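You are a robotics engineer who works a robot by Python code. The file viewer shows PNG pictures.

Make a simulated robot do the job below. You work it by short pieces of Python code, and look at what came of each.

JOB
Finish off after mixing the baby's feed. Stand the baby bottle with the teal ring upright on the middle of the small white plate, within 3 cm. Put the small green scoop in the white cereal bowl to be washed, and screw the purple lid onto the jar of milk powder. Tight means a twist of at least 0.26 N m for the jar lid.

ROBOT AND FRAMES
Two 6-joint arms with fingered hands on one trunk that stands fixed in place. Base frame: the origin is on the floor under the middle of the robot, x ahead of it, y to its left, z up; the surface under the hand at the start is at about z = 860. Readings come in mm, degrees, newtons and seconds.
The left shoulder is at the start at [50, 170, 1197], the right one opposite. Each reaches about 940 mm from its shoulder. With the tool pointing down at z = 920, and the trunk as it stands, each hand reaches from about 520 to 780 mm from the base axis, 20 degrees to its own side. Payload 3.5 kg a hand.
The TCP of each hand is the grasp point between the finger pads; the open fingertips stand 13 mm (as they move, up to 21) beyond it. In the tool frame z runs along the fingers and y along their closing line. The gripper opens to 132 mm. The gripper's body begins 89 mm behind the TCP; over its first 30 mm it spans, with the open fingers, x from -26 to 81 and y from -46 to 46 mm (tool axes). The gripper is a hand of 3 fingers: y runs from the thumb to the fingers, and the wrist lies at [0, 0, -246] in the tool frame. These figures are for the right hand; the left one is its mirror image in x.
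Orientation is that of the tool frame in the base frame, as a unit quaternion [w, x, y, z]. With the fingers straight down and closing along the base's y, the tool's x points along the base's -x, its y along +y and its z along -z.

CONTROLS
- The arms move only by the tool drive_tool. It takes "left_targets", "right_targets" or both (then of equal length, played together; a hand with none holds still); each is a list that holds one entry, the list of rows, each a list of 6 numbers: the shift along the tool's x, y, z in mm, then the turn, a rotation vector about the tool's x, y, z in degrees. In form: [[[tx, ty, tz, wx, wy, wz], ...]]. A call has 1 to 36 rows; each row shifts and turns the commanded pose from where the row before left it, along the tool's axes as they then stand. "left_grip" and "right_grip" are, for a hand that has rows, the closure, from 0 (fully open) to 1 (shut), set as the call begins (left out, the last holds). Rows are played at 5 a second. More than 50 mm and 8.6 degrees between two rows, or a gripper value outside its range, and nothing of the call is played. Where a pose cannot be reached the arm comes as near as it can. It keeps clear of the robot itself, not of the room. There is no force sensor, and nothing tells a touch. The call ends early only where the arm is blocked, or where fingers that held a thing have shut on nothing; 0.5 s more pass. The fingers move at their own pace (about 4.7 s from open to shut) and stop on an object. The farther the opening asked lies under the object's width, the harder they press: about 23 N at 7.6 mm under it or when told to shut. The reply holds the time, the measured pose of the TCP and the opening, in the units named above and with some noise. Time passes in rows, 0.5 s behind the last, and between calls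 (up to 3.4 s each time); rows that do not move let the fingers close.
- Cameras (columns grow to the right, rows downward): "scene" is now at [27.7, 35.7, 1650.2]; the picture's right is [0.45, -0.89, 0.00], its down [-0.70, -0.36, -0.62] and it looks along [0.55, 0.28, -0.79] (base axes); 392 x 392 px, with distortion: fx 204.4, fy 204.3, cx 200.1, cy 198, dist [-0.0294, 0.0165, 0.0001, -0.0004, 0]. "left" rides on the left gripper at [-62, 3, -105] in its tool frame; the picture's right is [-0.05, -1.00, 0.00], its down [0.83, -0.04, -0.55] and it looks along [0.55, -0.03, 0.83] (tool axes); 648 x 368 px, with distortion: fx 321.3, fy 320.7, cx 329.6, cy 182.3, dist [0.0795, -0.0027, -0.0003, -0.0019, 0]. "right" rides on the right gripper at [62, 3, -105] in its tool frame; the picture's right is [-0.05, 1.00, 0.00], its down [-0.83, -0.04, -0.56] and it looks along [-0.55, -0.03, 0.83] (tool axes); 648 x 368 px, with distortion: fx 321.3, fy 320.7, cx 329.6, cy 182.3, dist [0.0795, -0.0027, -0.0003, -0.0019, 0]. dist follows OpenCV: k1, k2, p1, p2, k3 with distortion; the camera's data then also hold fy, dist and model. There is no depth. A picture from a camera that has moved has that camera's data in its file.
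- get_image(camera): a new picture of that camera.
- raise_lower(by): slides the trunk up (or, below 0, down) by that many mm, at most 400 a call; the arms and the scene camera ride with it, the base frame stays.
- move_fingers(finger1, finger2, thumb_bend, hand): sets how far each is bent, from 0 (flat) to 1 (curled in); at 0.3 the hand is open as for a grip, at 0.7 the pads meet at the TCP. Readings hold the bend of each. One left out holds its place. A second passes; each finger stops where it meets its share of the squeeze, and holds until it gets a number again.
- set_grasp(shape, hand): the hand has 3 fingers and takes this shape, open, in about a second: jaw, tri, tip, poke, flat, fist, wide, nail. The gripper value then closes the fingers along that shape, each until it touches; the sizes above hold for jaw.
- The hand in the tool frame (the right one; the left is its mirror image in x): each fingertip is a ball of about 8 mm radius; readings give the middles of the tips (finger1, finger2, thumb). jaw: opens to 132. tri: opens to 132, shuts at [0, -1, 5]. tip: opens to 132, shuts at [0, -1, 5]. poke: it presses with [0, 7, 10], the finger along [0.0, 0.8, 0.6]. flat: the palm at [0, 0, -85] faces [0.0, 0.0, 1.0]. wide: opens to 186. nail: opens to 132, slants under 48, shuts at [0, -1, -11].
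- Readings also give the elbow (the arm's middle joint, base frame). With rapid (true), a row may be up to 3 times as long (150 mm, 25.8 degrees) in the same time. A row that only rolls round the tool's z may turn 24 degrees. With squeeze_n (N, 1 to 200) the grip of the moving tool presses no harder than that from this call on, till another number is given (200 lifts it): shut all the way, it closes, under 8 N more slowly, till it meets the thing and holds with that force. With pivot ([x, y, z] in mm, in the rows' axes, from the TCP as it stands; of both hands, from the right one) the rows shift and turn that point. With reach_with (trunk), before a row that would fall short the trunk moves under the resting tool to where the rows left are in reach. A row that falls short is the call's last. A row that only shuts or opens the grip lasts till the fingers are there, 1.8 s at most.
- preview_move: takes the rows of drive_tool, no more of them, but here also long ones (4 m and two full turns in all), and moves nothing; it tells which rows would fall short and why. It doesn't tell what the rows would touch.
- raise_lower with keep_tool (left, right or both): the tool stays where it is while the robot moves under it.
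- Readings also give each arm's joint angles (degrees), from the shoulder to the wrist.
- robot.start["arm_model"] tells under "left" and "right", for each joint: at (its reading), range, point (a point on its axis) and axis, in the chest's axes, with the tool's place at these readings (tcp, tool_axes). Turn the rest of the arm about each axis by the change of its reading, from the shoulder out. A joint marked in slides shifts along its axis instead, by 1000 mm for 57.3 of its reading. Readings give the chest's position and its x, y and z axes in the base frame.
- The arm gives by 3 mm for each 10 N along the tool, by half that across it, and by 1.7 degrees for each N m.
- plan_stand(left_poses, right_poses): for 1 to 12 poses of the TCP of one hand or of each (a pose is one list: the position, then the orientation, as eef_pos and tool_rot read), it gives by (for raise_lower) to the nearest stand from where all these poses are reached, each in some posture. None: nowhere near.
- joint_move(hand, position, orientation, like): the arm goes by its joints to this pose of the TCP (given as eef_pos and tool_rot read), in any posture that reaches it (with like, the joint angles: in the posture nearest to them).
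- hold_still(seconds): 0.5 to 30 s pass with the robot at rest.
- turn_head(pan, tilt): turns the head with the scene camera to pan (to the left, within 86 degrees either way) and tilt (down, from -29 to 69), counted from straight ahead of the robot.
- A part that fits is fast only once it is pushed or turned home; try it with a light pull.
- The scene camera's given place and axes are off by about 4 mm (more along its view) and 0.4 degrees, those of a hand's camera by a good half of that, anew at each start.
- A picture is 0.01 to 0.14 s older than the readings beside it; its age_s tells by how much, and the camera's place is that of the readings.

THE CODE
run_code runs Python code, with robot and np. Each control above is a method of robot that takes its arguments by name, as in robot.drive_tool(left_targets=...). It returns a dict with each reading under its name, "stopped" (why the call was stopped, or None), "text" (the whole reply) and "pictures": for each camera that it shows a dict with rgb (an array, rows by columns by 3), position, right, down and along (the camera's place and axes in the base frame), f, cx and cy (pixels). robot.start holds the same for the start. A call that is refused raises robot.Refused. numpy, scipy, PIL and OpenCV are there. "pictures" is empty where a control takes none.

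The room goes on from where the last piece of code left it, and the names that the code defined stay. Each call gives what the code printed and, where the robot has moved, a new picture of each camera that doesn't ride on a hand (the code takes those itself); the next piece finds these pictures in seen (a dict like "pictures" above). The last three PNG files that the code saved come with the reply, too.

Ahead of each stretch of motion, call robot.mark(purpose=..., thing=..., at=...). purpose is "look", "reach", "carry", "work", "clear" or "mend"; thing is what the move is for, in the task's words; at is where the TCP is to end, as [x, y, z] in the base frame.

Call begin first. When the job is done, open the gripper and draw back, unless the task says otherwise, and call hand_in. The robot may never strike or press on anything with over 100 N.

Request:
begin()

```text
The code runs in /workdir/runs/start0.
t: 0.0
left_eef_pos: [219.4, 682.8, 1162.1]
left_tool_rot: [0.0, 0.0, 1.0, -0.001]
left_gripper_width: 131.9
left_shape: jaw
left_bend: [0.3, 0.3, 0.3]
left_fingertips: [[-11.9, 73.0, 5.6], [11.9, 73.8, 4.5], [-1.0, -74.6, 3.5]]
left_joint angles: [71.6, 111.5, 0.0, 9.1, 0.0, -111.5, 18.4]
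left_elbow: [191.2, 594.8, 1370.9]
right_eef_pos: [637.6, 49.2, 1105.3]
right_tool_rot: [0.0, 0.0, 1.0, -0.001]
right_gripper_width: 131.9
right_shape: jaw
right_bend: [0.3, 0.3, 0.3]
right_fingertips: [[12.1, 73.5, 5.1], [-11.5, 74.4, 4.6], [0.6, -75.7, 3.8]]
right_joint angles: [-20.4, 103.9, 0.0, 12.9, 0.0, -103.9, -69.6]
right_elbow: [546.2, 17.0, 1331.6]
trunk travel left (down, up): [-682.0, 28.0]
chest position: [0.5, 0.8, 1196.0]
chest axes: [[1.0, 0.0004, 0.0001], [-0.0004, 1.0, -0.0008], [-0.0001, 0.0008, 1.0]]
head pan, tilt: [26.9, 51.8]
at 0 s; pictures: scene
```

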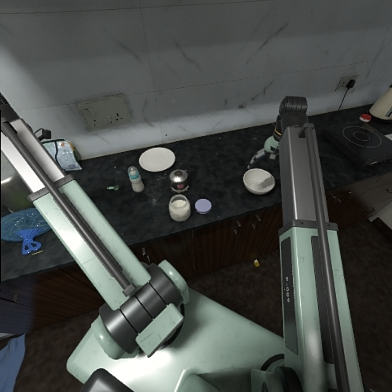

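```python
import cv2
from PIL import Image
print(robot.start.keys())
print(robot.start['arm_model'])
P={}
for c in ['scene','left','right']:
    r=robot.get_image(camera=c)
    p=r['pictures'][c]; P[c]=p
    print({k:v for k,v in p.items() if k!='rgb'})
im=Image.fromarray(P['scene']['rgb']); im.crop((80,110,300,250)).resize((1320,840),Image.BICUBIC).save('s.png')
Image.fromarray(P['left']['rgb']).resize((1296,736),Image.BICUBIC).save('l.png')
Image.fromarray(P['right']['rgb']).resize((1296,736),Image.BICUBIC).save('r.png')
```

```text
dict_keys(['stopped', 'text', 't', 'left_eef_pos', 'left_tool_rot', 'left_gripper_width', 'left_shape', 'left_bend', 'left_fingertips', 'left_joint angles', 'left_elbow', 'right_eef_pos', 'right_tool_rot', 'right_gripper_width', 'right_shape', 'right_bend', 'right_fingertips', 'right_joint angles', 'right_elbow', 'trunk travel left (down, up)', 'chest position', 'chest axes', 'head pan, tilt', 'pictures', 'arm_model'])
{'left': {'at': [71.63, 111.52, 0.01, 9.14, 0.02, -111.46, 18.38], 'range': [[-107.0, 107.0], [38.0, 138.0], [0.0, 0.0], [0.0, 16.0], [-164.0, 164.0], [-115.0, 115.0], [-172.0, 172.0]], 'point': [[50.1, 169.1, -129.2], [50.1, 169.0, 0.8], [138.1, 433.8, 111.1], [190.7, 592.2, 177.1], [190.7, 592.2, 177.1], [220.1, 680.5, 213.8], [220.1, 680.6, 148.8]], 'axis': [[0.0001, -0.0008, 1.0], [0.949, -0.3151, -0.0004], [0.0, 0.0, 0.0], [0.2932, 0.8826, 0.3675], [-0.2932, -0.8826, -0.3675], [0.949, -0.3153, 0.0], [-0.0005, -0.0016, 1.0]], 'slides': [False, False, False, True, False, False, False], 'tcp': [220.2, 680.9, -32.5], 'tool_axes': [[-1.0, -0.0001, -0.0005], [-0.0001, 1.0, 0.0016], [0.0005, 0.0016, -1.0]]}, 'right': {'at': [-20.39, 103.93, 0.0, 12.93, 0.0, -103.93, -69.64], 'range': [[-107.0, 107.0], [38.0, 138.0], [0.0, 0.0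], [0.0, 16.0], [-164.0, 164.0], [-115.0, 115.0], [-172.0, 172.0]], 'point': [[50.1, -170.9, -129.4], [50.1, -171.0, 0.6], [323.1, -69.6, 72.8], [546.6, 13.4, 132.0], [546.6, 13.4, 132.0], [637.6, 47.1, 156.1], [637.6, 47.2, 91.1]], 'axis': [[-0.0001, 0.0008, -1.0], [0.3483, -0.9374, -0.0008], [0.0, 0.0, 0.0], [0.9098, 0.3379, 0.241], [0.9098, 0.3379, 0.241], [0.3483, -0.9374, -0.0008], [0.0, 0.0008, -1.0]], 'slides': [False, False, False, True, False, False, False], 'tcp': [637.6, 47.3, -90.2], 'tool_axes': [[-1.0, -0.0004, 0.0], [-0.0004, 1.0, 0.0008], [0.0, 0.0008, -1.0]]}}
{'position': array([  27.7,   35.7, 1650.2]), 'right': array([ 4.522e-01, -8.919e-01,  8.000e-04]), 'down': array([-0.7007, -0.3558, -0.6183]), 'along': array([ 0.5518,  0.279 , -0.7859]), 'f': 204.4, 'cx': 200.1, 'cy': 198.0, 'fy': 204.3, 'dist': array([-0.0294,  0.0165,  0.0001, -0.0004,  0.    ]), 'model': 'radial', 'age_s': 0.038}
{'position': array([ 281.5,  685.4, 1267.2]), 'right': array([ 5.110e-02, -9.987e-01, -2.000e-04]), 'down': array([-0.8312, -0.0427,  0.5544]), 'along': array([-0.5536, -0.0281, -0.8322]), 'f': 321.3, 'cx': 329.6, 'cy': 182.3, 'fy': 320.7, 'dist': array([ 0.0795, -0.0027, -0.0003, -0.0019,  0.    ]), 'model': 'radial', 'age_s': 0.03}
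{'position': array([ 575.1,   52.7, 1210.6]), 'right': array([ 5.000e-02,  9.988e-01, -9.000e-04]), 'down': array([ 0.8307, -0.0411,  0.5552]), 'along': array([ 0.5544, -0.0285, -0.8317]), 'f': 321.3, 'cx': 329.6, 'cy': 182.3, 'fy': 320.7, 'dist': array([ 0.0795, -0.0027, -0.0003, -0.0019,  0.    ]), 'model': 'radial', 'age_s': 0.036}
at 0 s; pictures: s.png, l.png, r.png
```

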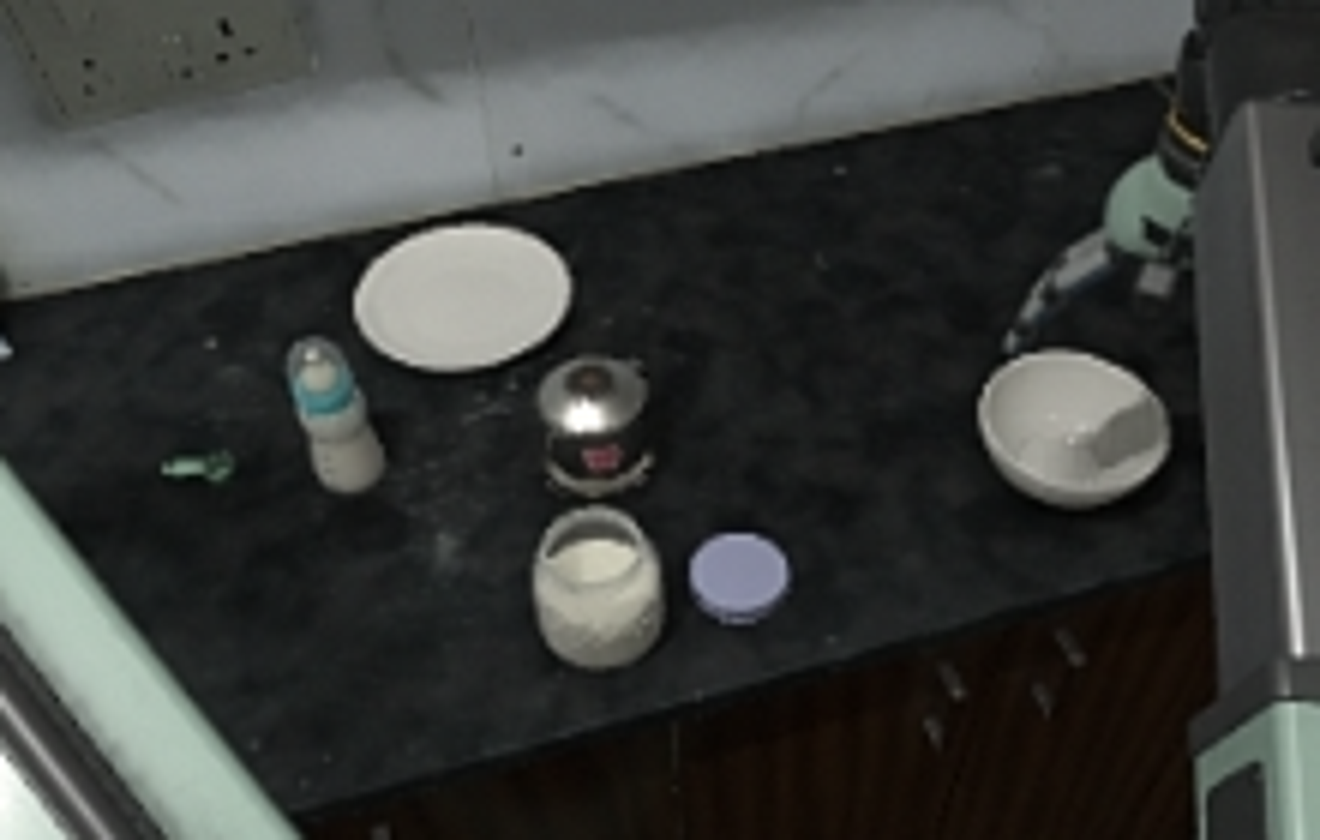

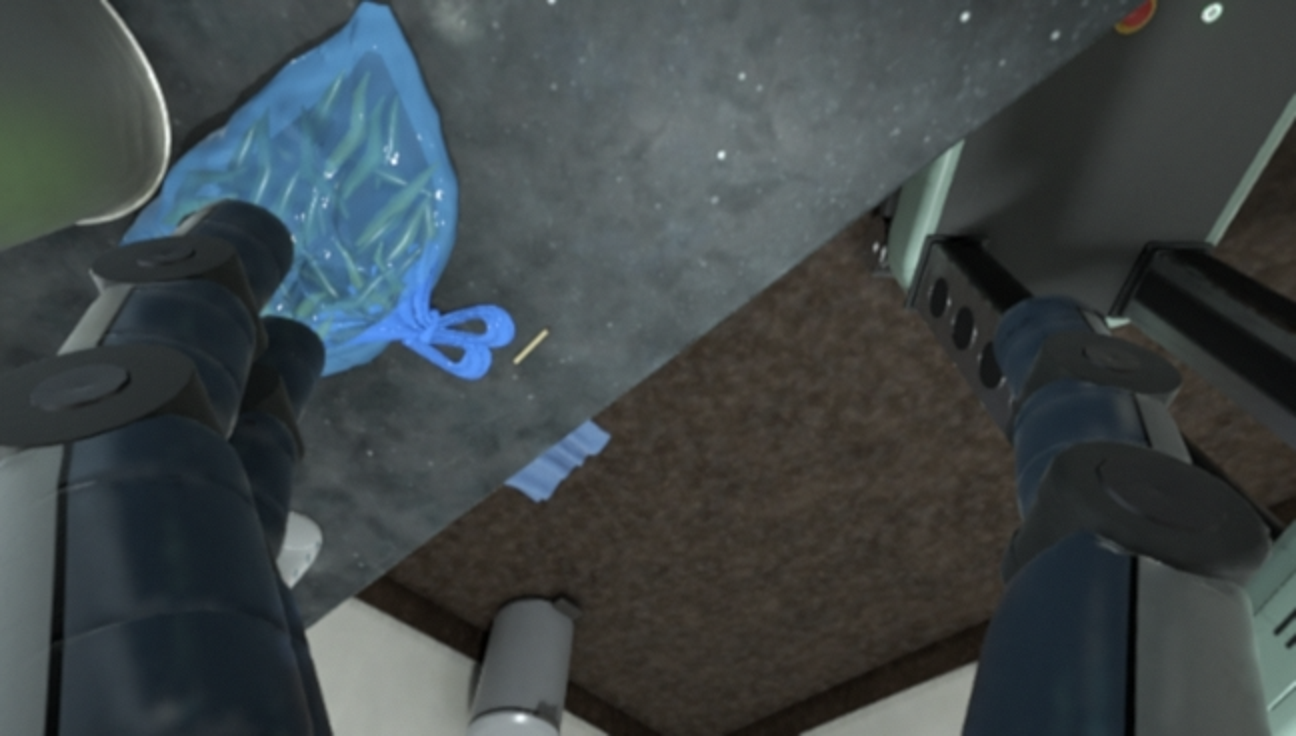

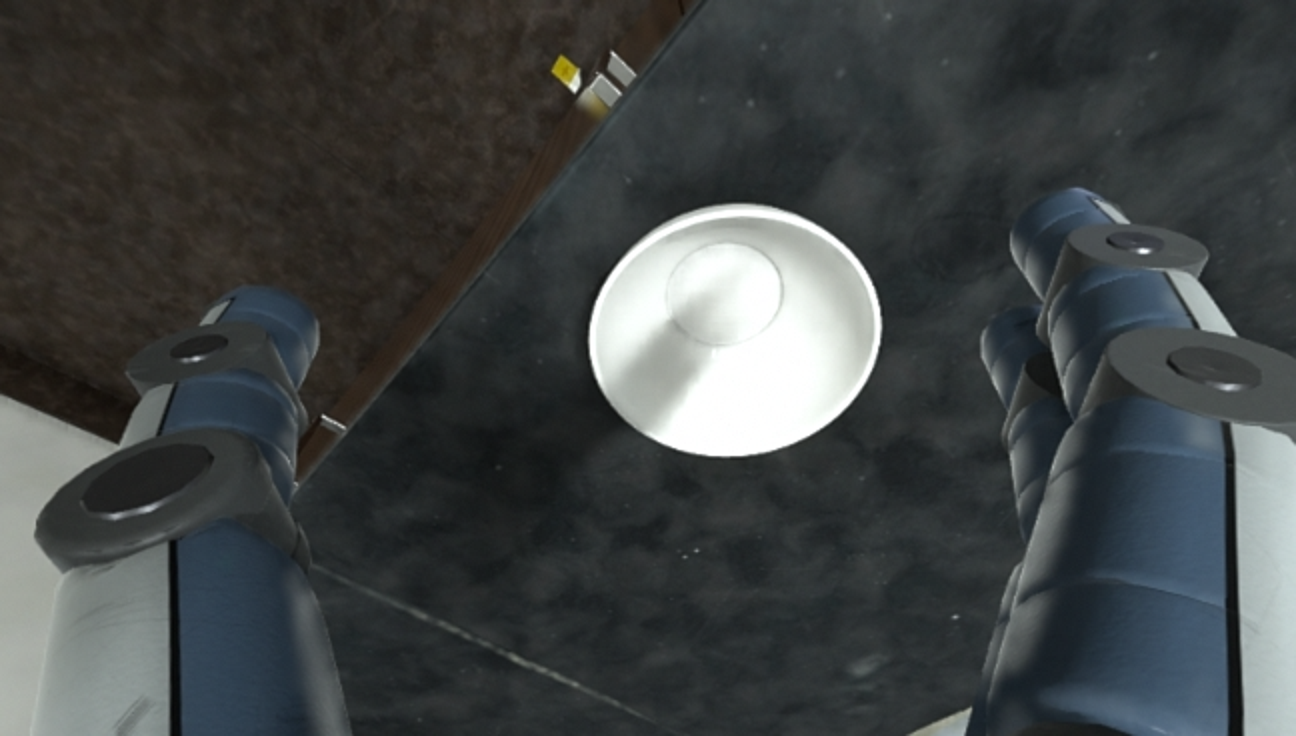

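```python
from scipy.spatial.transform import Rotation as Rot
def ray(p,u,v):
    K=np.array([[p['f'],0,p['cx']],[0,p.get('fy',p['f']),p['cy']],[0,0,1.]])
    x,y=cv2.undistortPoints(np.array([[[u,v]]],float),K,np.array(p['dist'],float))[0,0]
    d=x*np.array(p['right'])+y*np.array(p['down'])+np.array(p['along']); return d/np.linalg.norm(d)
def bp(p,u,v,z):
    d=ray(p,u,v);o=np.array(p['position']); return o+d*(z-o[2])/d[2]
def proj(p,X):
    X=np.atleast_2d(np.array(X,float))-p['position']
    c=np.stack([X@p['right'],X@p['down'],X@p['along']],1)
    K=np.array([[p['f'],0,p['cx']],[0,p.get('fy',p['f']),p['cy']],[0,0,1.]])
    return cv2.projectPoints(c,np.zeros(3),np.zeros(3),K,np.array(p['dist'],float))[0][:,0]
def pic(c,n=1):
    a=[robot.get_image(camera=c)['pictures'][c] for i in range(n)]
    p=dict(a[-1]); p['rgb']=np.mean([x['rgb'] for x in a],0).round().astype(np.uint8); return p
def crop(p,box,s,name,pts=None,gamma=1.0,grid=True):
    x0,y0,x1,y1=box
    a=np.array(Image.fromarray(p['rgb']).crop(box).resize(((x1-x0)*s,(y1-y0)*s),Image.BICUBIC))
    a=(255*(a/255.)**gamma).astype(np.uint8).copy()
    if grid:
        st=10 if s>=5 else 50 if s<=2 else 20
        for u in range((x0//st+1)*st,x1,st):
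            X=int((u-x0+.5)*s); cv2.line(a,(X,0),(X,8),(255,255,0),1); cv2.putText(a,str(u),(X-12,20),0,.4,(255,255,0),1)
        for v in range((y0//st+1)*st,y1,st):
            Y=int((v-y0+.5)*s); cv2.line(a,(0,Y),(8,Y),(255,255,0),1); cv2.putText(a,str(v),(10,Y+4),0,.4,(255,255,0),1)
    if pts is not None:
        for u,v in proj(p,pts):
            cv2.circle(a,(int((u-x0+.5)*s),int((v-y0+.5)*s)),1,(255,0,0),-1)
    Image.fromarray(a).save(name)
def circ(c,r,n=48):
    t=np.linspace(0,2*np.pi,n,endpoint=False); return np.array(c,float)+np.stack([r*np.cos(t),r*np.sin(t),0*t],1)
S0=pic('scene',6); R0=P['right']; L0=P['left']
print(robot.get_image(camera='scene')['t'] if 't' in robot.get_image(camera='scene') else None)
f=lambda x,y:(80+x/6-.5,110+y/6-.5)
for n,(x,y,z) in dict(plate=(463,297,875),bottle=(350,465,860),scoop=(218,467,870),scoopend=(163,468,875),pot=(598,465,860),jar=(600,620,860),lid=(740,570,878),bowl=(1075,418,915),e1=(300,812,860),e2=(1190,555,860),w1=(20,297,860),w2=(1160,78,860)).items():
    print(n,bp(S0,*f(x,y),z).round(0))
crop(S0,(95,140,185,210),14,'a.png',gamma=.8)
crop(S0,(155,160,225,230),14,'b.png',gamma=.8)
crop(S0,(0,0,392,392),3,'c.png',gamma=.7)
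```

```text
None
plate [712. 659. 875.]
bottle [502. 635. 860.]
scoop [443. 726. 870.]
scoopend [419. 762. 875.]
pot [598. 445. 860.]
jar [461. 362. 860.]
lid [541. 281. 878.]
bowl [781.  92. 915.]
e1 [227. 467. 860.]
e2 [732. -32. 860.]
w1 [ 531. 1058.  860.]
w2 [1414.  166.  860.]
at 0 s; pictures: a.png, b.png, c.png
```

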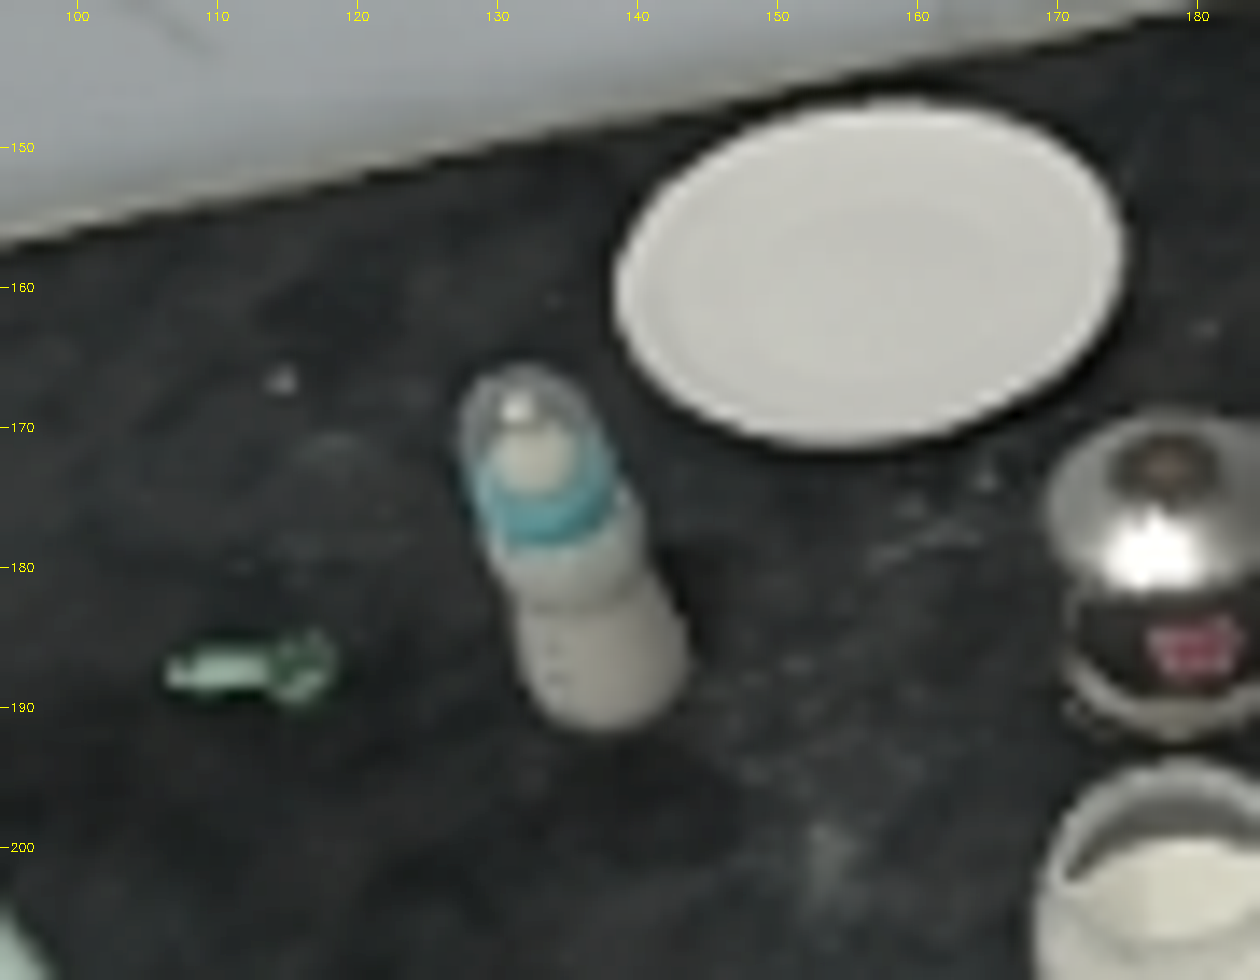

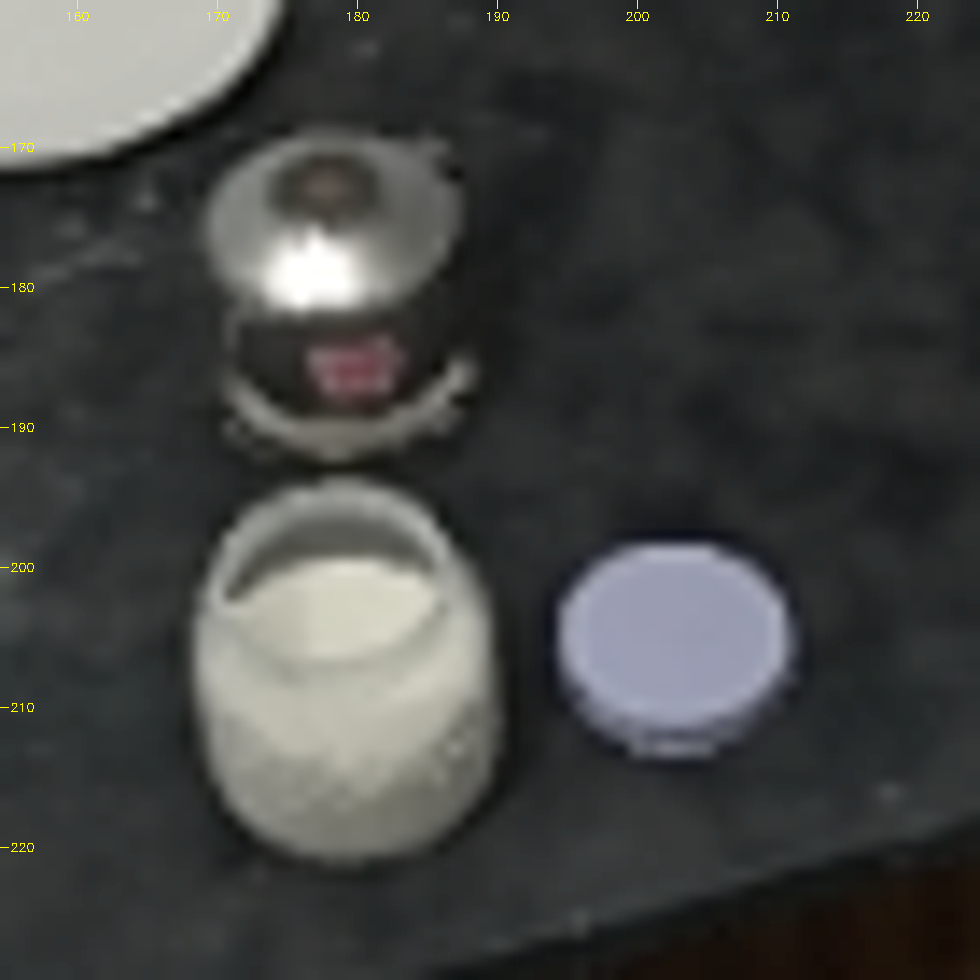

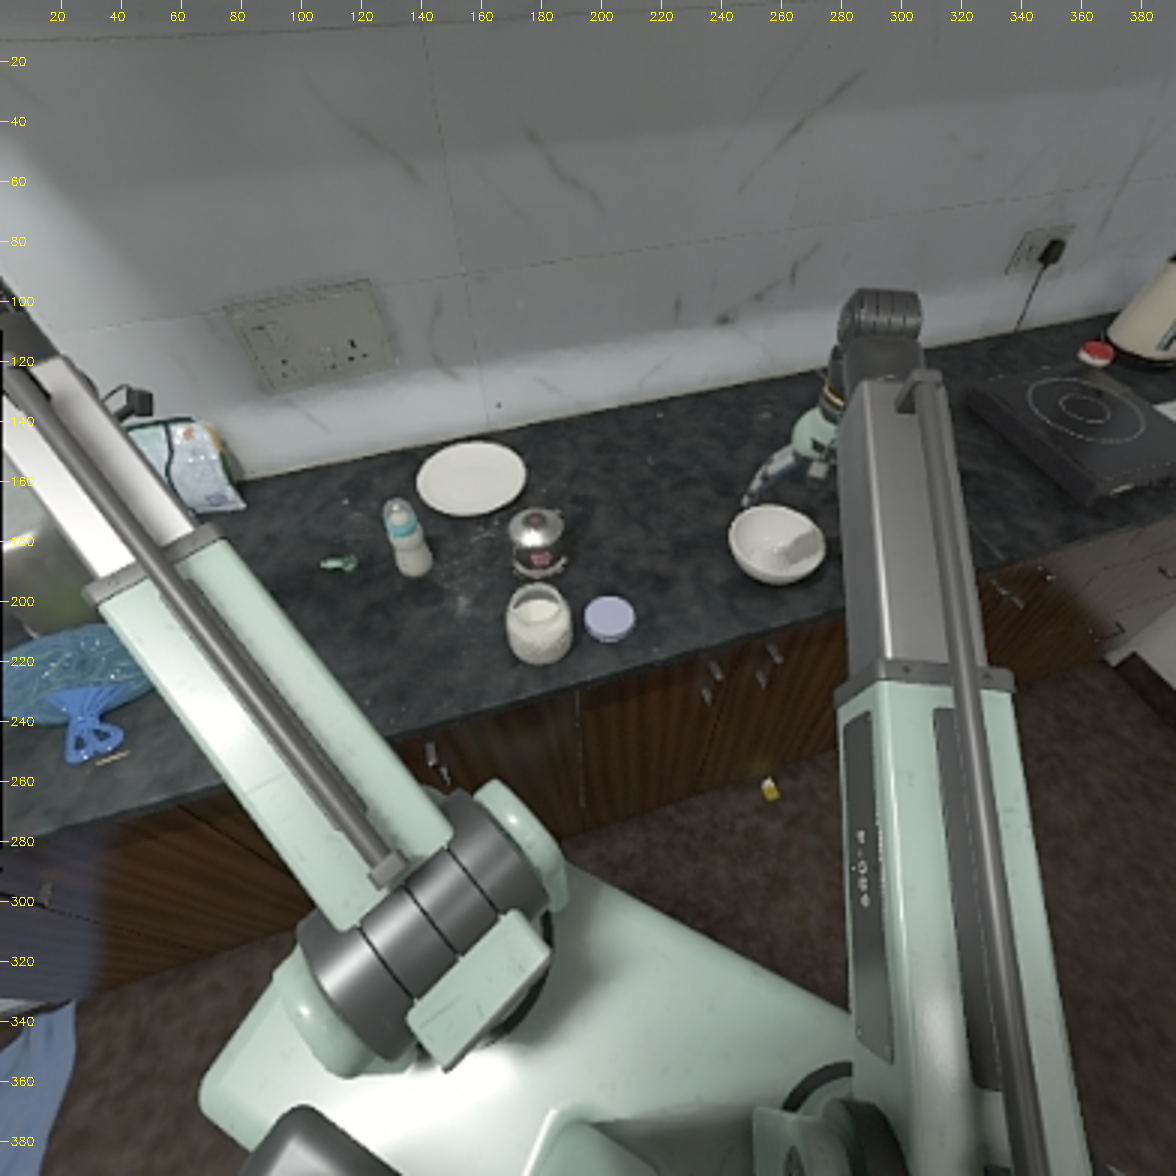

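```python
from scipy.optimize import least_squares
def tri(obs):
    A=np.zeros((3,3));b=np.zeros(3)
    for p,u,v in obs:
        d=ray(p,u,v);M=np.eye(3)-np.outer(d,d);A+=M;b+=M@p['position']
    X=np.linalg.solve(A,b)
    return X,[ (proj(p,X)[0]-[u,v]).round(1) for p,u,v in obs]
print('match',tri([(L0,547/2-.5,332/2-.5),(S0,130/3-.5,753/3-.5)]),tri([(L0,515/2-.5,362/2-.5),(S0,97/3-.5,763/3-.5)]))
def contour(p,seed,thr,s=4,fn=None):
    a=cv2.resize(p['rgb'],None,fx=s,fy=s,interpolation=cv2.INTER_CUBIC).astype(float)
    m=((a.mean(2) if fn is None else fn(a))>thr).astype(np.uint8)
    n,l=cv2.connectedComponents(m);k=l[int(seed[1]*s),int(seed[0]*s)]
    c=max(cv2.findContours((l==k).astype(np.uint8),cv2.RETR_EXTERNAL,cv2.CHAIN_APPROX_NONE)[0],key=len)[:,0]
    return (c+.5)/s-.5
def fitc(p,uv,z):
    X=np.array([bp(p,u,v,z)[:2] for u,v in uv])
    r=least_squares(lambda q:np.linalg.norm(X-q[:2],axis=1)-q[2],[*X.mean(0),40],loss='soft_l1')
    return r.x.round(1),np.std(r.fun).round(2)
cp=contour(S0,(156,159),125)
for z in (870,878,885):print('plate',z,fitc(S0,cp,z))
cb=contour(R0,(368,170),140)
for z in (905,915,925):print('bowl',z,fitc(R0,cb[::5],z))
pts=np.vstack([circ([502,633,862],29),circ([502,633,955],28),circ([502,633,975],23),[[502,633,1015]],circ([461,361,865],47),circ([461,361,975],35),circ([541,281,880],38),circ([541,281,860],38)])
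crop(S0,(115,155,220,230),12,'a.png',pts=pts)
crop(S0,(230,160,290,205),14,'b.png',pts=np.vstack([circ([*fitc(R0,cb[::5],z)[0][:2],z],fitc(R0,cb[::5],z)[0][2]) for z in (920,)]))
for n,(u,v,z) in dict(pack=(81,169,860),pack2=(62,170,860),big=(25,208,860)).items(): print(n,bp(S0,u,v,z))
```

```text
match (array([ 43.38254539, 754.54466348, 875.05337977]), [array([-0.8,  1. ]), array([ 0.5, -0.1])]) (array([ 14.69928429, 780.13485203, 874.56577244]), [array([-1.5,  1.8]), array([ 1.1, -0.1])])
plate 870 (array([721.2, 666.3, 101.9]), np.float64(0.93))
plate 878 (array([714.1, 659.8, 100.8]), np.float64(0.92))
plate 885 (array([707.9, 654.2,  99.9]), np.float64(0.91))
bowl 905 (array([768.6,  83.9,  81.1]), np.float64(0.71))
bowl 915 (array([762.3,  82.9,  78.4]), np.float64(0.68))
bowl 925 (array([755.9,  81.9,  75.8]), np.float64(0.66))
pack [ 465.37035704 1002.3952828   860.        ]
pack2 [ 411.44897466 1091.83163968  860.        ]
big [ 148.72537853 1036.06398768  860.        ]
at 0 s; pictures: a.png, b.png
```

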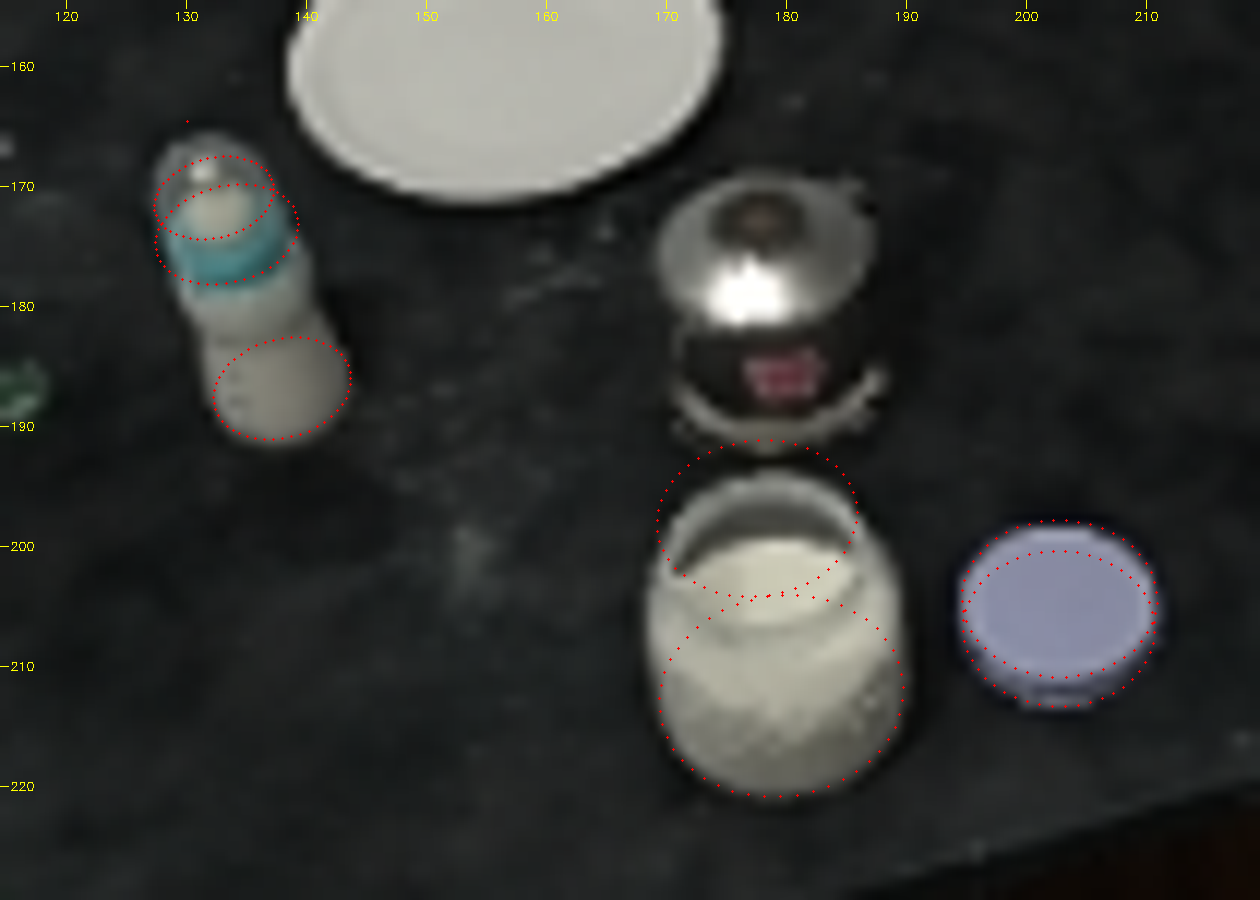

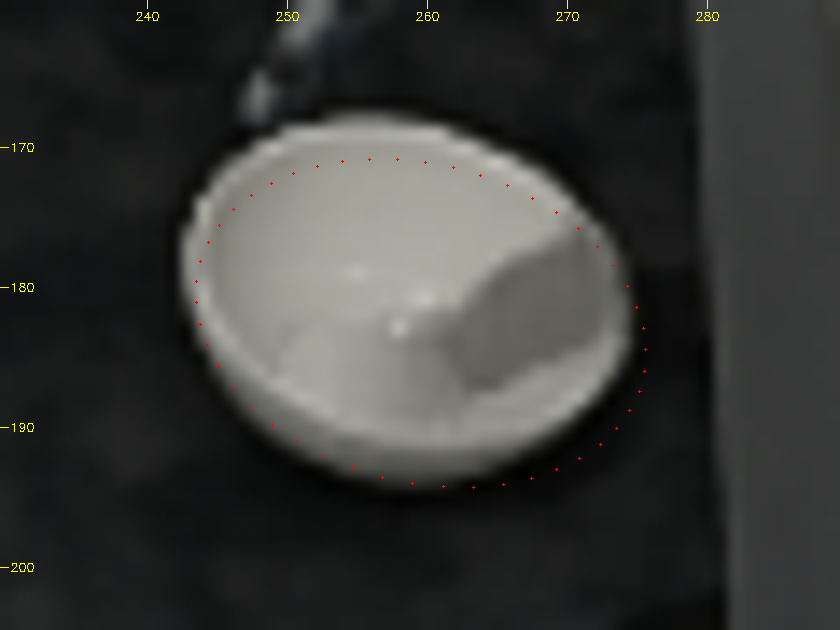

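```python
from scipy.spatial.transform import Slerp
from scipy.interpolate import CubicSpline, PchipInterpolator
def q2R(q): return Rot.from_quat([q[1],q[2],q[3],q[0]])
def R2q(R): x,y,z,w=R.as_quat(); return [float(w),float(x),float(y),float(z)]
DOWN=q2R([0,0,1,0])
def ori(az,tilt,roll=0):
    # tilt from straight down toward azimuth az; roll about the tool's z
    return Rot.from_euler('z',az,degrees=True)*Rot.from_euler('y',-tilt,degrees=True)*DOWN*Rot.from_euler('z',roll,degrees=True)
ST=dict(robot.start)
CMD={h:(np.array(ST[h+'_eef_pos'],float),q2R(ST[h+'_tool_rot'])) for h in ('left','right')}
AM=robot.start['arm_model']
def fk(h,q):
    m=AM[h];p=np.array(m['tcp'],float);R=Rot.from_matrix(np.array(m['tool_axes']).T)
    for i in range(6,-1,-1):
        d=q[i]-m['at'][i];a=np.array(m['axis'][i]);o=np.array(m['point'][i])
        if m['slides'][i]: p=p+a*d*1000/57.3
        else:
            r=Rot.from_rotvec(a*np.radians(d));p=o+r.apply(p-o);R=r*R
    return p+np.array(ST['chest position']),R
def ik(h,p,R,q0=None):
    q0=np.array(ST[h+'_joint angles'] if q0 is None else q0,float)
    def e(q):
        a,b=fk(h,q);return np.r_[a-p,300*(b*R.inv()).as_rotvec(),1e-3*(q-q0)]
    return least_squares(e,q0).x
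def path(h,wps,v=38,w=7.0,n=None,start=None):
    W=[start or CMD[h]]+[(np.array(p,float),R) for p,R in wps]
    d=[max(np.linalg.norm(W[i+1][0]-W[i][0])/v,np.degrees((W[i][1].inv()*W[i+1][1]).magnitude())/w,1e-3) for i in range(len(W)-1)]
    s=np.r_[0,np.cumsum(d)]
    if n is None: n=int(np.ceil(s[-1]))+2
    vel=np.minimum(1,np.minimum(np.arange(n)+.7,n-np.arange(n)-.3)/2.4)
    t=np.minimum(np.cumsum(vel)/vel.sum()*s[-1],s[-1])
    Pp=PchipInterpolator(s,np.array([x[0] for x in W]))(t)
    Rr=Slerp(s,Rot.concatenate([x[1] for x in W]))(t)
    return [(Pp[i],Rr[i]) for i in range(n)]
def rows(h,poses):
    p,R=CMD[h];o=[]
    for a,b in poses:
        o.append([float(x) for x in np.r_[R.inv().apply(a-p),np.degrees((R.inv()*b).as_rotvec())].round(3)]);p,R=a,b
    return o
def check(h,poses,q=None,show=3):
    for i,(p,R) in enumerate(poses):
        q=ik(h,p,R,q);bad=[j for j in range(7) if j!=2 and not AM[h]['range'][j][0]<=q[j]<=AM[h]['range'][j][1]]
        if bad or i%show==0 or i==len(poses)-1: print(i,np.round(p),q.round(1),'BAD' if bad else '',bad or '')
    return q
def rep(r,hs=('left','right')):
    ST.update({k:v for k,v in r.items() if k!='pictures'})
    print('t',r['t'],'stopped',r['stopped'],'chest',r.get('chest position'))
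    for h in hs:
        e=np.degrees((q2R(r[h+'_tool_rot'])*CMD[h][1].inv()).as_rotvec())
        print(h,r[h+'_eef_pos'],'err',(np.array(r[h+'_eef_pos'])-CMD[h][0]).round(1),e.round(2),'w',r[h+'_gripper_width'],r[h+'_bend'],r[h+'_joint angles'])
def go(left=None,right=None,**k):
    if left and right:
        n=max(len(left),len(right));left=left+[left[-1]]*(n-len(left));right=right+[right[-1]]*(n-len(right))
    hs=[]
    for h,ps in (('left',left),('right',right)):
        if ps: k[h+'_targets']=[rows(h,ps)];hs.append(h)
    r=robot.drive_tool(**k)
    for h,ps in (('left',left),('right',right)):
        if ps: CMD[h]=ps[-1]
    rep(r,hs)
    if r['stopped']: print(r['text'])
    return r
np.set_printoptions(suppress=True,linewidth=150)
Rb=ori(10,62); B=np.array([498,629,930.])
pre=B-Rb.apply([0,0,115])+[0,0,15]
pl=path('left',[(pre,Rb)]); q=check('left',pl)
q=check('left',[(B,Rb),(np.array([710,655,940.]),ori(20,62))],q,1)
print(robot.preview_move(left_targets=[rows('left',pl)])['text'])
```

```text
0 [ 225.  680. 1157.] [  72.   111.    -0.     8.9    2.  -110.3   19. ]  
3 [ 279.  659. 1108.] [ 73.5 105.7  -0.    5.7  19.2 -97.1  23.3]  
6 [ 338.  635. 1053.] [ 74.   95.1  -0.    2.4  38.  -78.4  20. ]  
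9 [ 392.  614. 1004.] [ 72.1  80.7  -0.    0.8  60.8 -61.5   5.7]  
10 [398. 611. 999.] [ 71.7  79.   -0.    0.7  63.9 -60.    3.3]  
0 [498. 629. 930.] [ 61.   72.5  -0.    4.9  67.7 -47.9   1.3]  
1 [710. 655. 940.] [ 42.1  77.   -0.   12.   50.5 -25.5  31.6]  
every row is in reach
left fingertips at the last pose, as now bent (base frame): [[396.0, 685.0, 1009.0], [385.0, 684.0, 988.0], [415.0, 538.0, 998.0]]
at 0 s; pictures: scene
```

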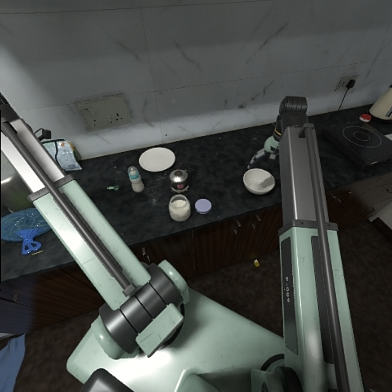

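```python
pre=np.array([402,612,1012.])
robot.mark(purpose='reach',thing='baby bottle with the teal ring',at=B.tolist())
r=go(left=path('left',[(pre,Rb)]),left_grip=0)
L1=pic('left',3); crop(L1,(0,0,648,368),2,'a.png')
```

```text
t 3.6 stopped None chest [0.5, 0.7, 1196.0]
left [403.2, 610.9, 1013.8] err [ 1.2 -1.1  1.8] [0.25 0.03 0.05] w 131.9 [0.3, 0.3, 0.3] [71.0, 81.0, 0.0, 0.6, 62.9, -60.2, 5.4]
at 4 s; pictures: scene, a.png
```

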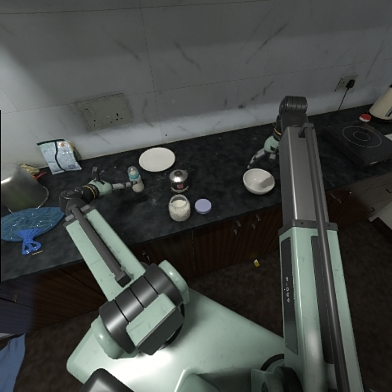

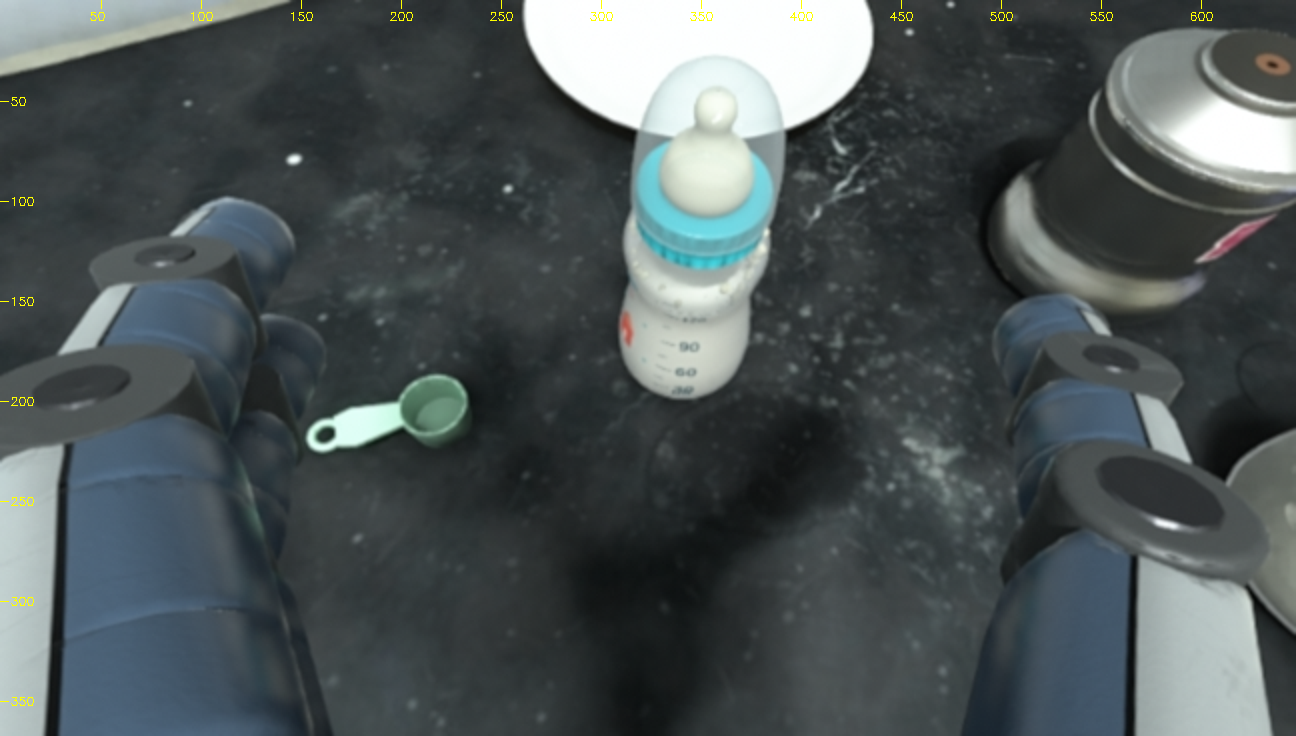

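```python
g=lambda x,y:(x/2-.5,y/2-.5)
sa=lambda x,y:(95+x/14-.5,140+y/14-.5)
print('speck',tri([(L1,*g(294,159.5)),(S0,*sa(283,381))]))
print('teat',tri([(L1,*g(716,108)),(S0,*sa(521,410))]))
print('teatbase',tri([(L1,*g(707,172)),(S0,*sa(535,457))]))
print('pot',tri([(L1,*g(1273,65)),(S0,*sa(1165,467))]))
print('scoop',tri([(L1,*g(434,404)),(S0,*sa(298,662))]))
cp1=contour(L1,(290,20),215); m=(cp1[:,1]>3)&((cp1[:,0]<312)|(cp1[:,0]>400))
for z in (870,878,885):print('plate',z,fitc(L1,cp1[m][::3],z),fitc(S0,cp,z))
for z in (860,865,870): print(z,bp(L1,*g(683,400),z))
crop(L1,(280,15,420,215),5,'a.png')
crop(L1,(140,170,250,240),10,'b.png')
```

```text
speck (array([546.63551535, 819.46990962, 876.6645141 ]), [array([-4.6, -7.5]), array([0.4, 1.3])])
teat (array([ 486.13379657,  614.61244383, 1001.7008264 ]), [array([ -1.9, -13. ]), array([0.1, 1.4])])
teatbase (array([483.3862974 , 613.91148407, 982.61368503]), [array([ -0.9, -12.4]), array([-0. ,  1.5])])
pot (array([583.41652099, 433.82055225, 971.11760306]), [array([ 1.9, -9.8]), array([-0. ,  1.3])])
scoop (array([417.31834859, 686.01691179, 918.31782894]), [array([ 2.2, -3.3]), array([-0.4,  0.4])])
plate 870 (array([712.4, 644. , 103. ]), np.float64(0.13)) (array([721.2, 666.3, 101.9]), np.float64(0.93))
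plate 878 (array([700.3, 642.7,  99.6]), np.float64(0.13)) (array([714.1, 659.8, 100.8]), np.float64(0.92))
plate 885 (array([689.6, 641.5,  96.7]), np.float64(0.12)) (array([707.9, 654.2,  99.9]), np.float64(0.91))
860 [461.94286493 607.15940394 860.        ]
865 [459.54171432 607.09764858 865.        ]
870 [457.14056372 607.03589323 870.        ]
at 4 s; pictures: a.png, b.png
```

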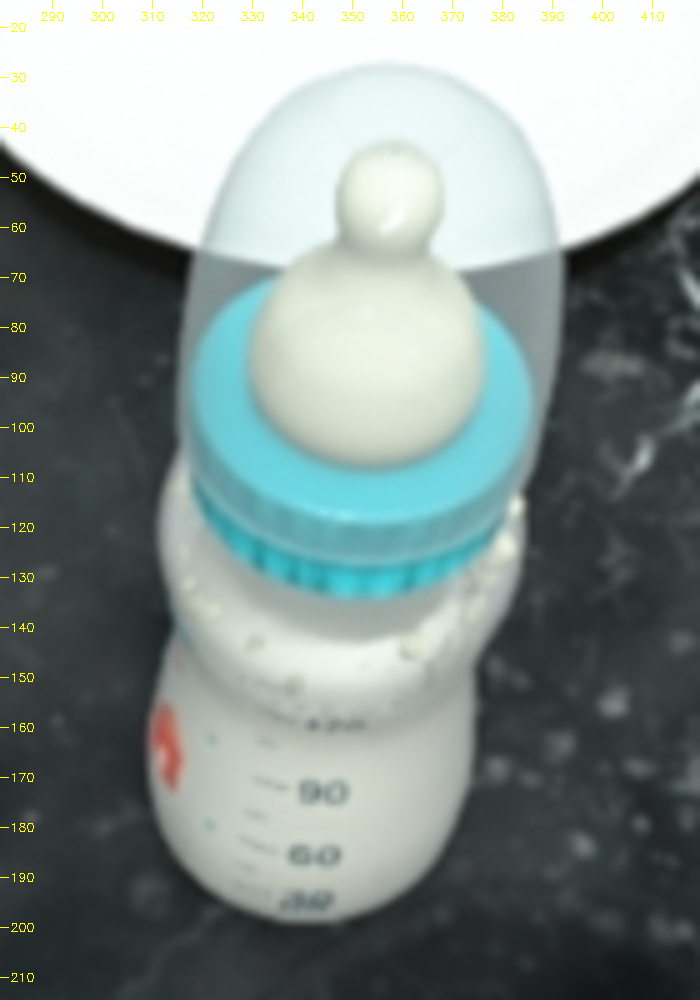

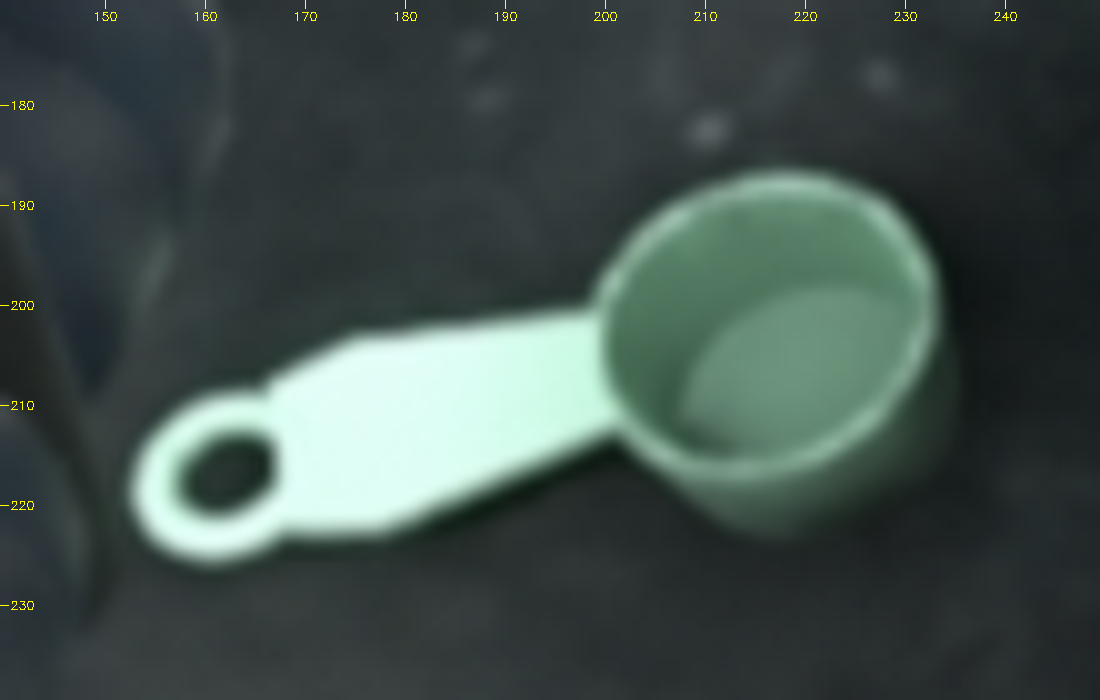

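```python
def adj(p,x):
    q=dict(p);M=np.array([p['right'],p['down'],p['along']]).T
    M2=M@Rot.from_rotvec(np.radians(x[3:6])).as_matrix()
    q['position']=np.array(p['position'])+M@x[:3];q['right'],q['down'],q['along']=M2.T;return q
sb=lambda x,y:(230+x/14-.5,160+y/14-.5)
bowlS=[sb(*a) for a in [(183,250),(215,180),(290,128),(370,115),(470,135),(560,185),(622,260),(634,310)]]
obs=[([('l',L0,g(547,332)),('s',S0,(130/3-.5,753/3-.5))],1),([('l',L0,g(515,362)),('s',S0,(97/3-.5,763/3-.5))],1),
([('l',L1,g(294,159.5)),('s',S0,sa(283,381))],0),([('l',L1,g(716,108)),('s',S0,sa(521,410))],None),([('l',L1,g(707,172)),('s',S0,sa(535,457))],None),
([('l',L1,g(1273,65)),('s',S0,sa(1165,467))],None),([('l',L1,g(434,404)),('s',S0,sa(298,662))],None)]
cpl=cp1[m][::25];cps=cp[::20];cbr=cb[::100]
def ba(x):
    C=dict(s=x[:6],l=x[6:12],r=x[12:18]);z0=x[18];e=[x[:6]/[4,4,6,.4,.4,.4],x[6:12]/[2.3,2.3,3.5,.25,.25,.25],x[12:18]/[2.3,2.3,3.5,.25,.25,.25],[(z0-860)/8]]
    pl_=x[19:23];bw=x[23:27]
    for (cam,p,uv,c,sg) in (('l',L1,cpl,pl_,2),('s',S0,cps,pl_,4),('r',R0,cbr,bw,2),('s',S0,bowlS,bw,3)):
        pp=adj(p,C[cam]);e.append([(np.linalg.norm(bp(pp,u,v,c[2])[:2]-c[:2])-c[3])/sg for u,v in uv])
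    for i,(o,h) in enumerate(obs):
        X=x[27+3*i:30+3*i]
        for cam,p,uv in o:e.append((proj(adj(p,C[cam]),X)[0]-uv)/(.4 if cam=='s' else 1.))
        if h is not None:e.append([(X[2]-z0-h)/.5])
    return np.concatenate(e)
x0=np.r_[np.zeros(18),860,700,643,878,100,760,82,920,77,np.concatenate([tri([(p,*uv) for _,p,uv in o])[0] for o,h in obs])]
rs=least_squares(ba,x0,diff_step=None);X_=rs.x;sd=np.sqrt(np.diag(np.linalg.inv(rs.jac.T@rs.jac)))
print(rs.cost,X_[:18].reshape(3,6).round(2),X_[18:27].round(1),sd[18:27].round(1),X_[27:].reshape(-1,3).round(1),sep='\n')
c=X_[36:38]
L1a=adj(L1,X_[6:12])
crop(L1a,(280,15,420,215),5,'a.png',pts=np.vstack([circ([*c,z],r) for z,r in ((866,26),(890,27),(915,23),(935,26),(968,22))]))
```

```text
4.191537285593913
[[ 0.72  4.27  0.93 -0.48  0.21 -0.02]
 [ 0.1  -0.1   0.15 -0.09  0.    0.  ]
 [ 0.72  0.79 -0.75 -0.03  0.04  0.  ]]
[860.  697.6 642.1 878.9  98.8 757.   83.  925.   76.2]
[ 3.3  4.4  2.9  3.7  1.   7.5  2.5 10.5  2.6]
[[ 36.5 755.3 861. ]
 [  7.2 781.4 860.9]
 [552.  825.4 860. ]
 [487.  612.6 993. ]
 [485.2 612.4 971.6]
 [583.2 429.3 964.2]
 [428.5 701.6 881.7]]
at 4 s; pictures: a.png
```

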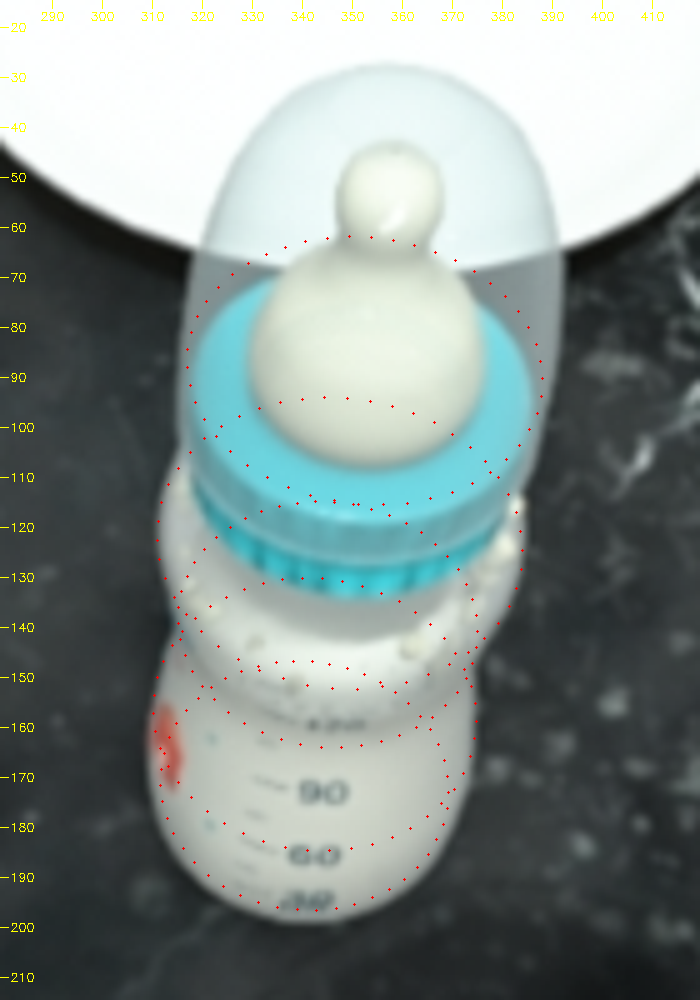

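```python
CAL=dict(scene=X_[:6],left=X_[6:12],right=X_[12:18])
S0a=adj(S0,CAL['scene'])
B=np.array([486,612.5,918.])
go(left=path('left',[([440,606,955],Rb),(B,Rb)],v=28),left_grip=0.25)
r=go(left=[CMD['left']]*2,left_grip=1,squeeze_n=18)
print(r['left_fingertips'])
L2=pic('left',2); crop(L2,(0,0,648,368),2,'a.png')
```

```text
t 5.6 stopped None chest [0.6, 0.7, 1196.0]
left [486.7, 611.3, 919.0] err [ 0.7 -1.2  1. ] [0.25 0.03 0.05] w 96.5 [0.4, 0.4, 0.41] [61.1, 70.7, 0.0, 3.9, 69.4, -47.2, -1.4]
t 8.7 stopped None chest [0.6, 0.7, 1196.0]
left [487.1, 611.3, 918.8] err [ 1.1 -1.2  0.8] [ 0.31 -0.06 -0.05] w 41.3 [0.59, 0.59, 0.56] [61.0, 70.7, 0.0, 3.9, 69.4, -47.1, -1.4]
[[-11.6, 25.8, 5.3], [12.5, 26.2, 4.7], [0.6, -31.1, 3.2]]
at 9 s; pictures: scene, a.png
```

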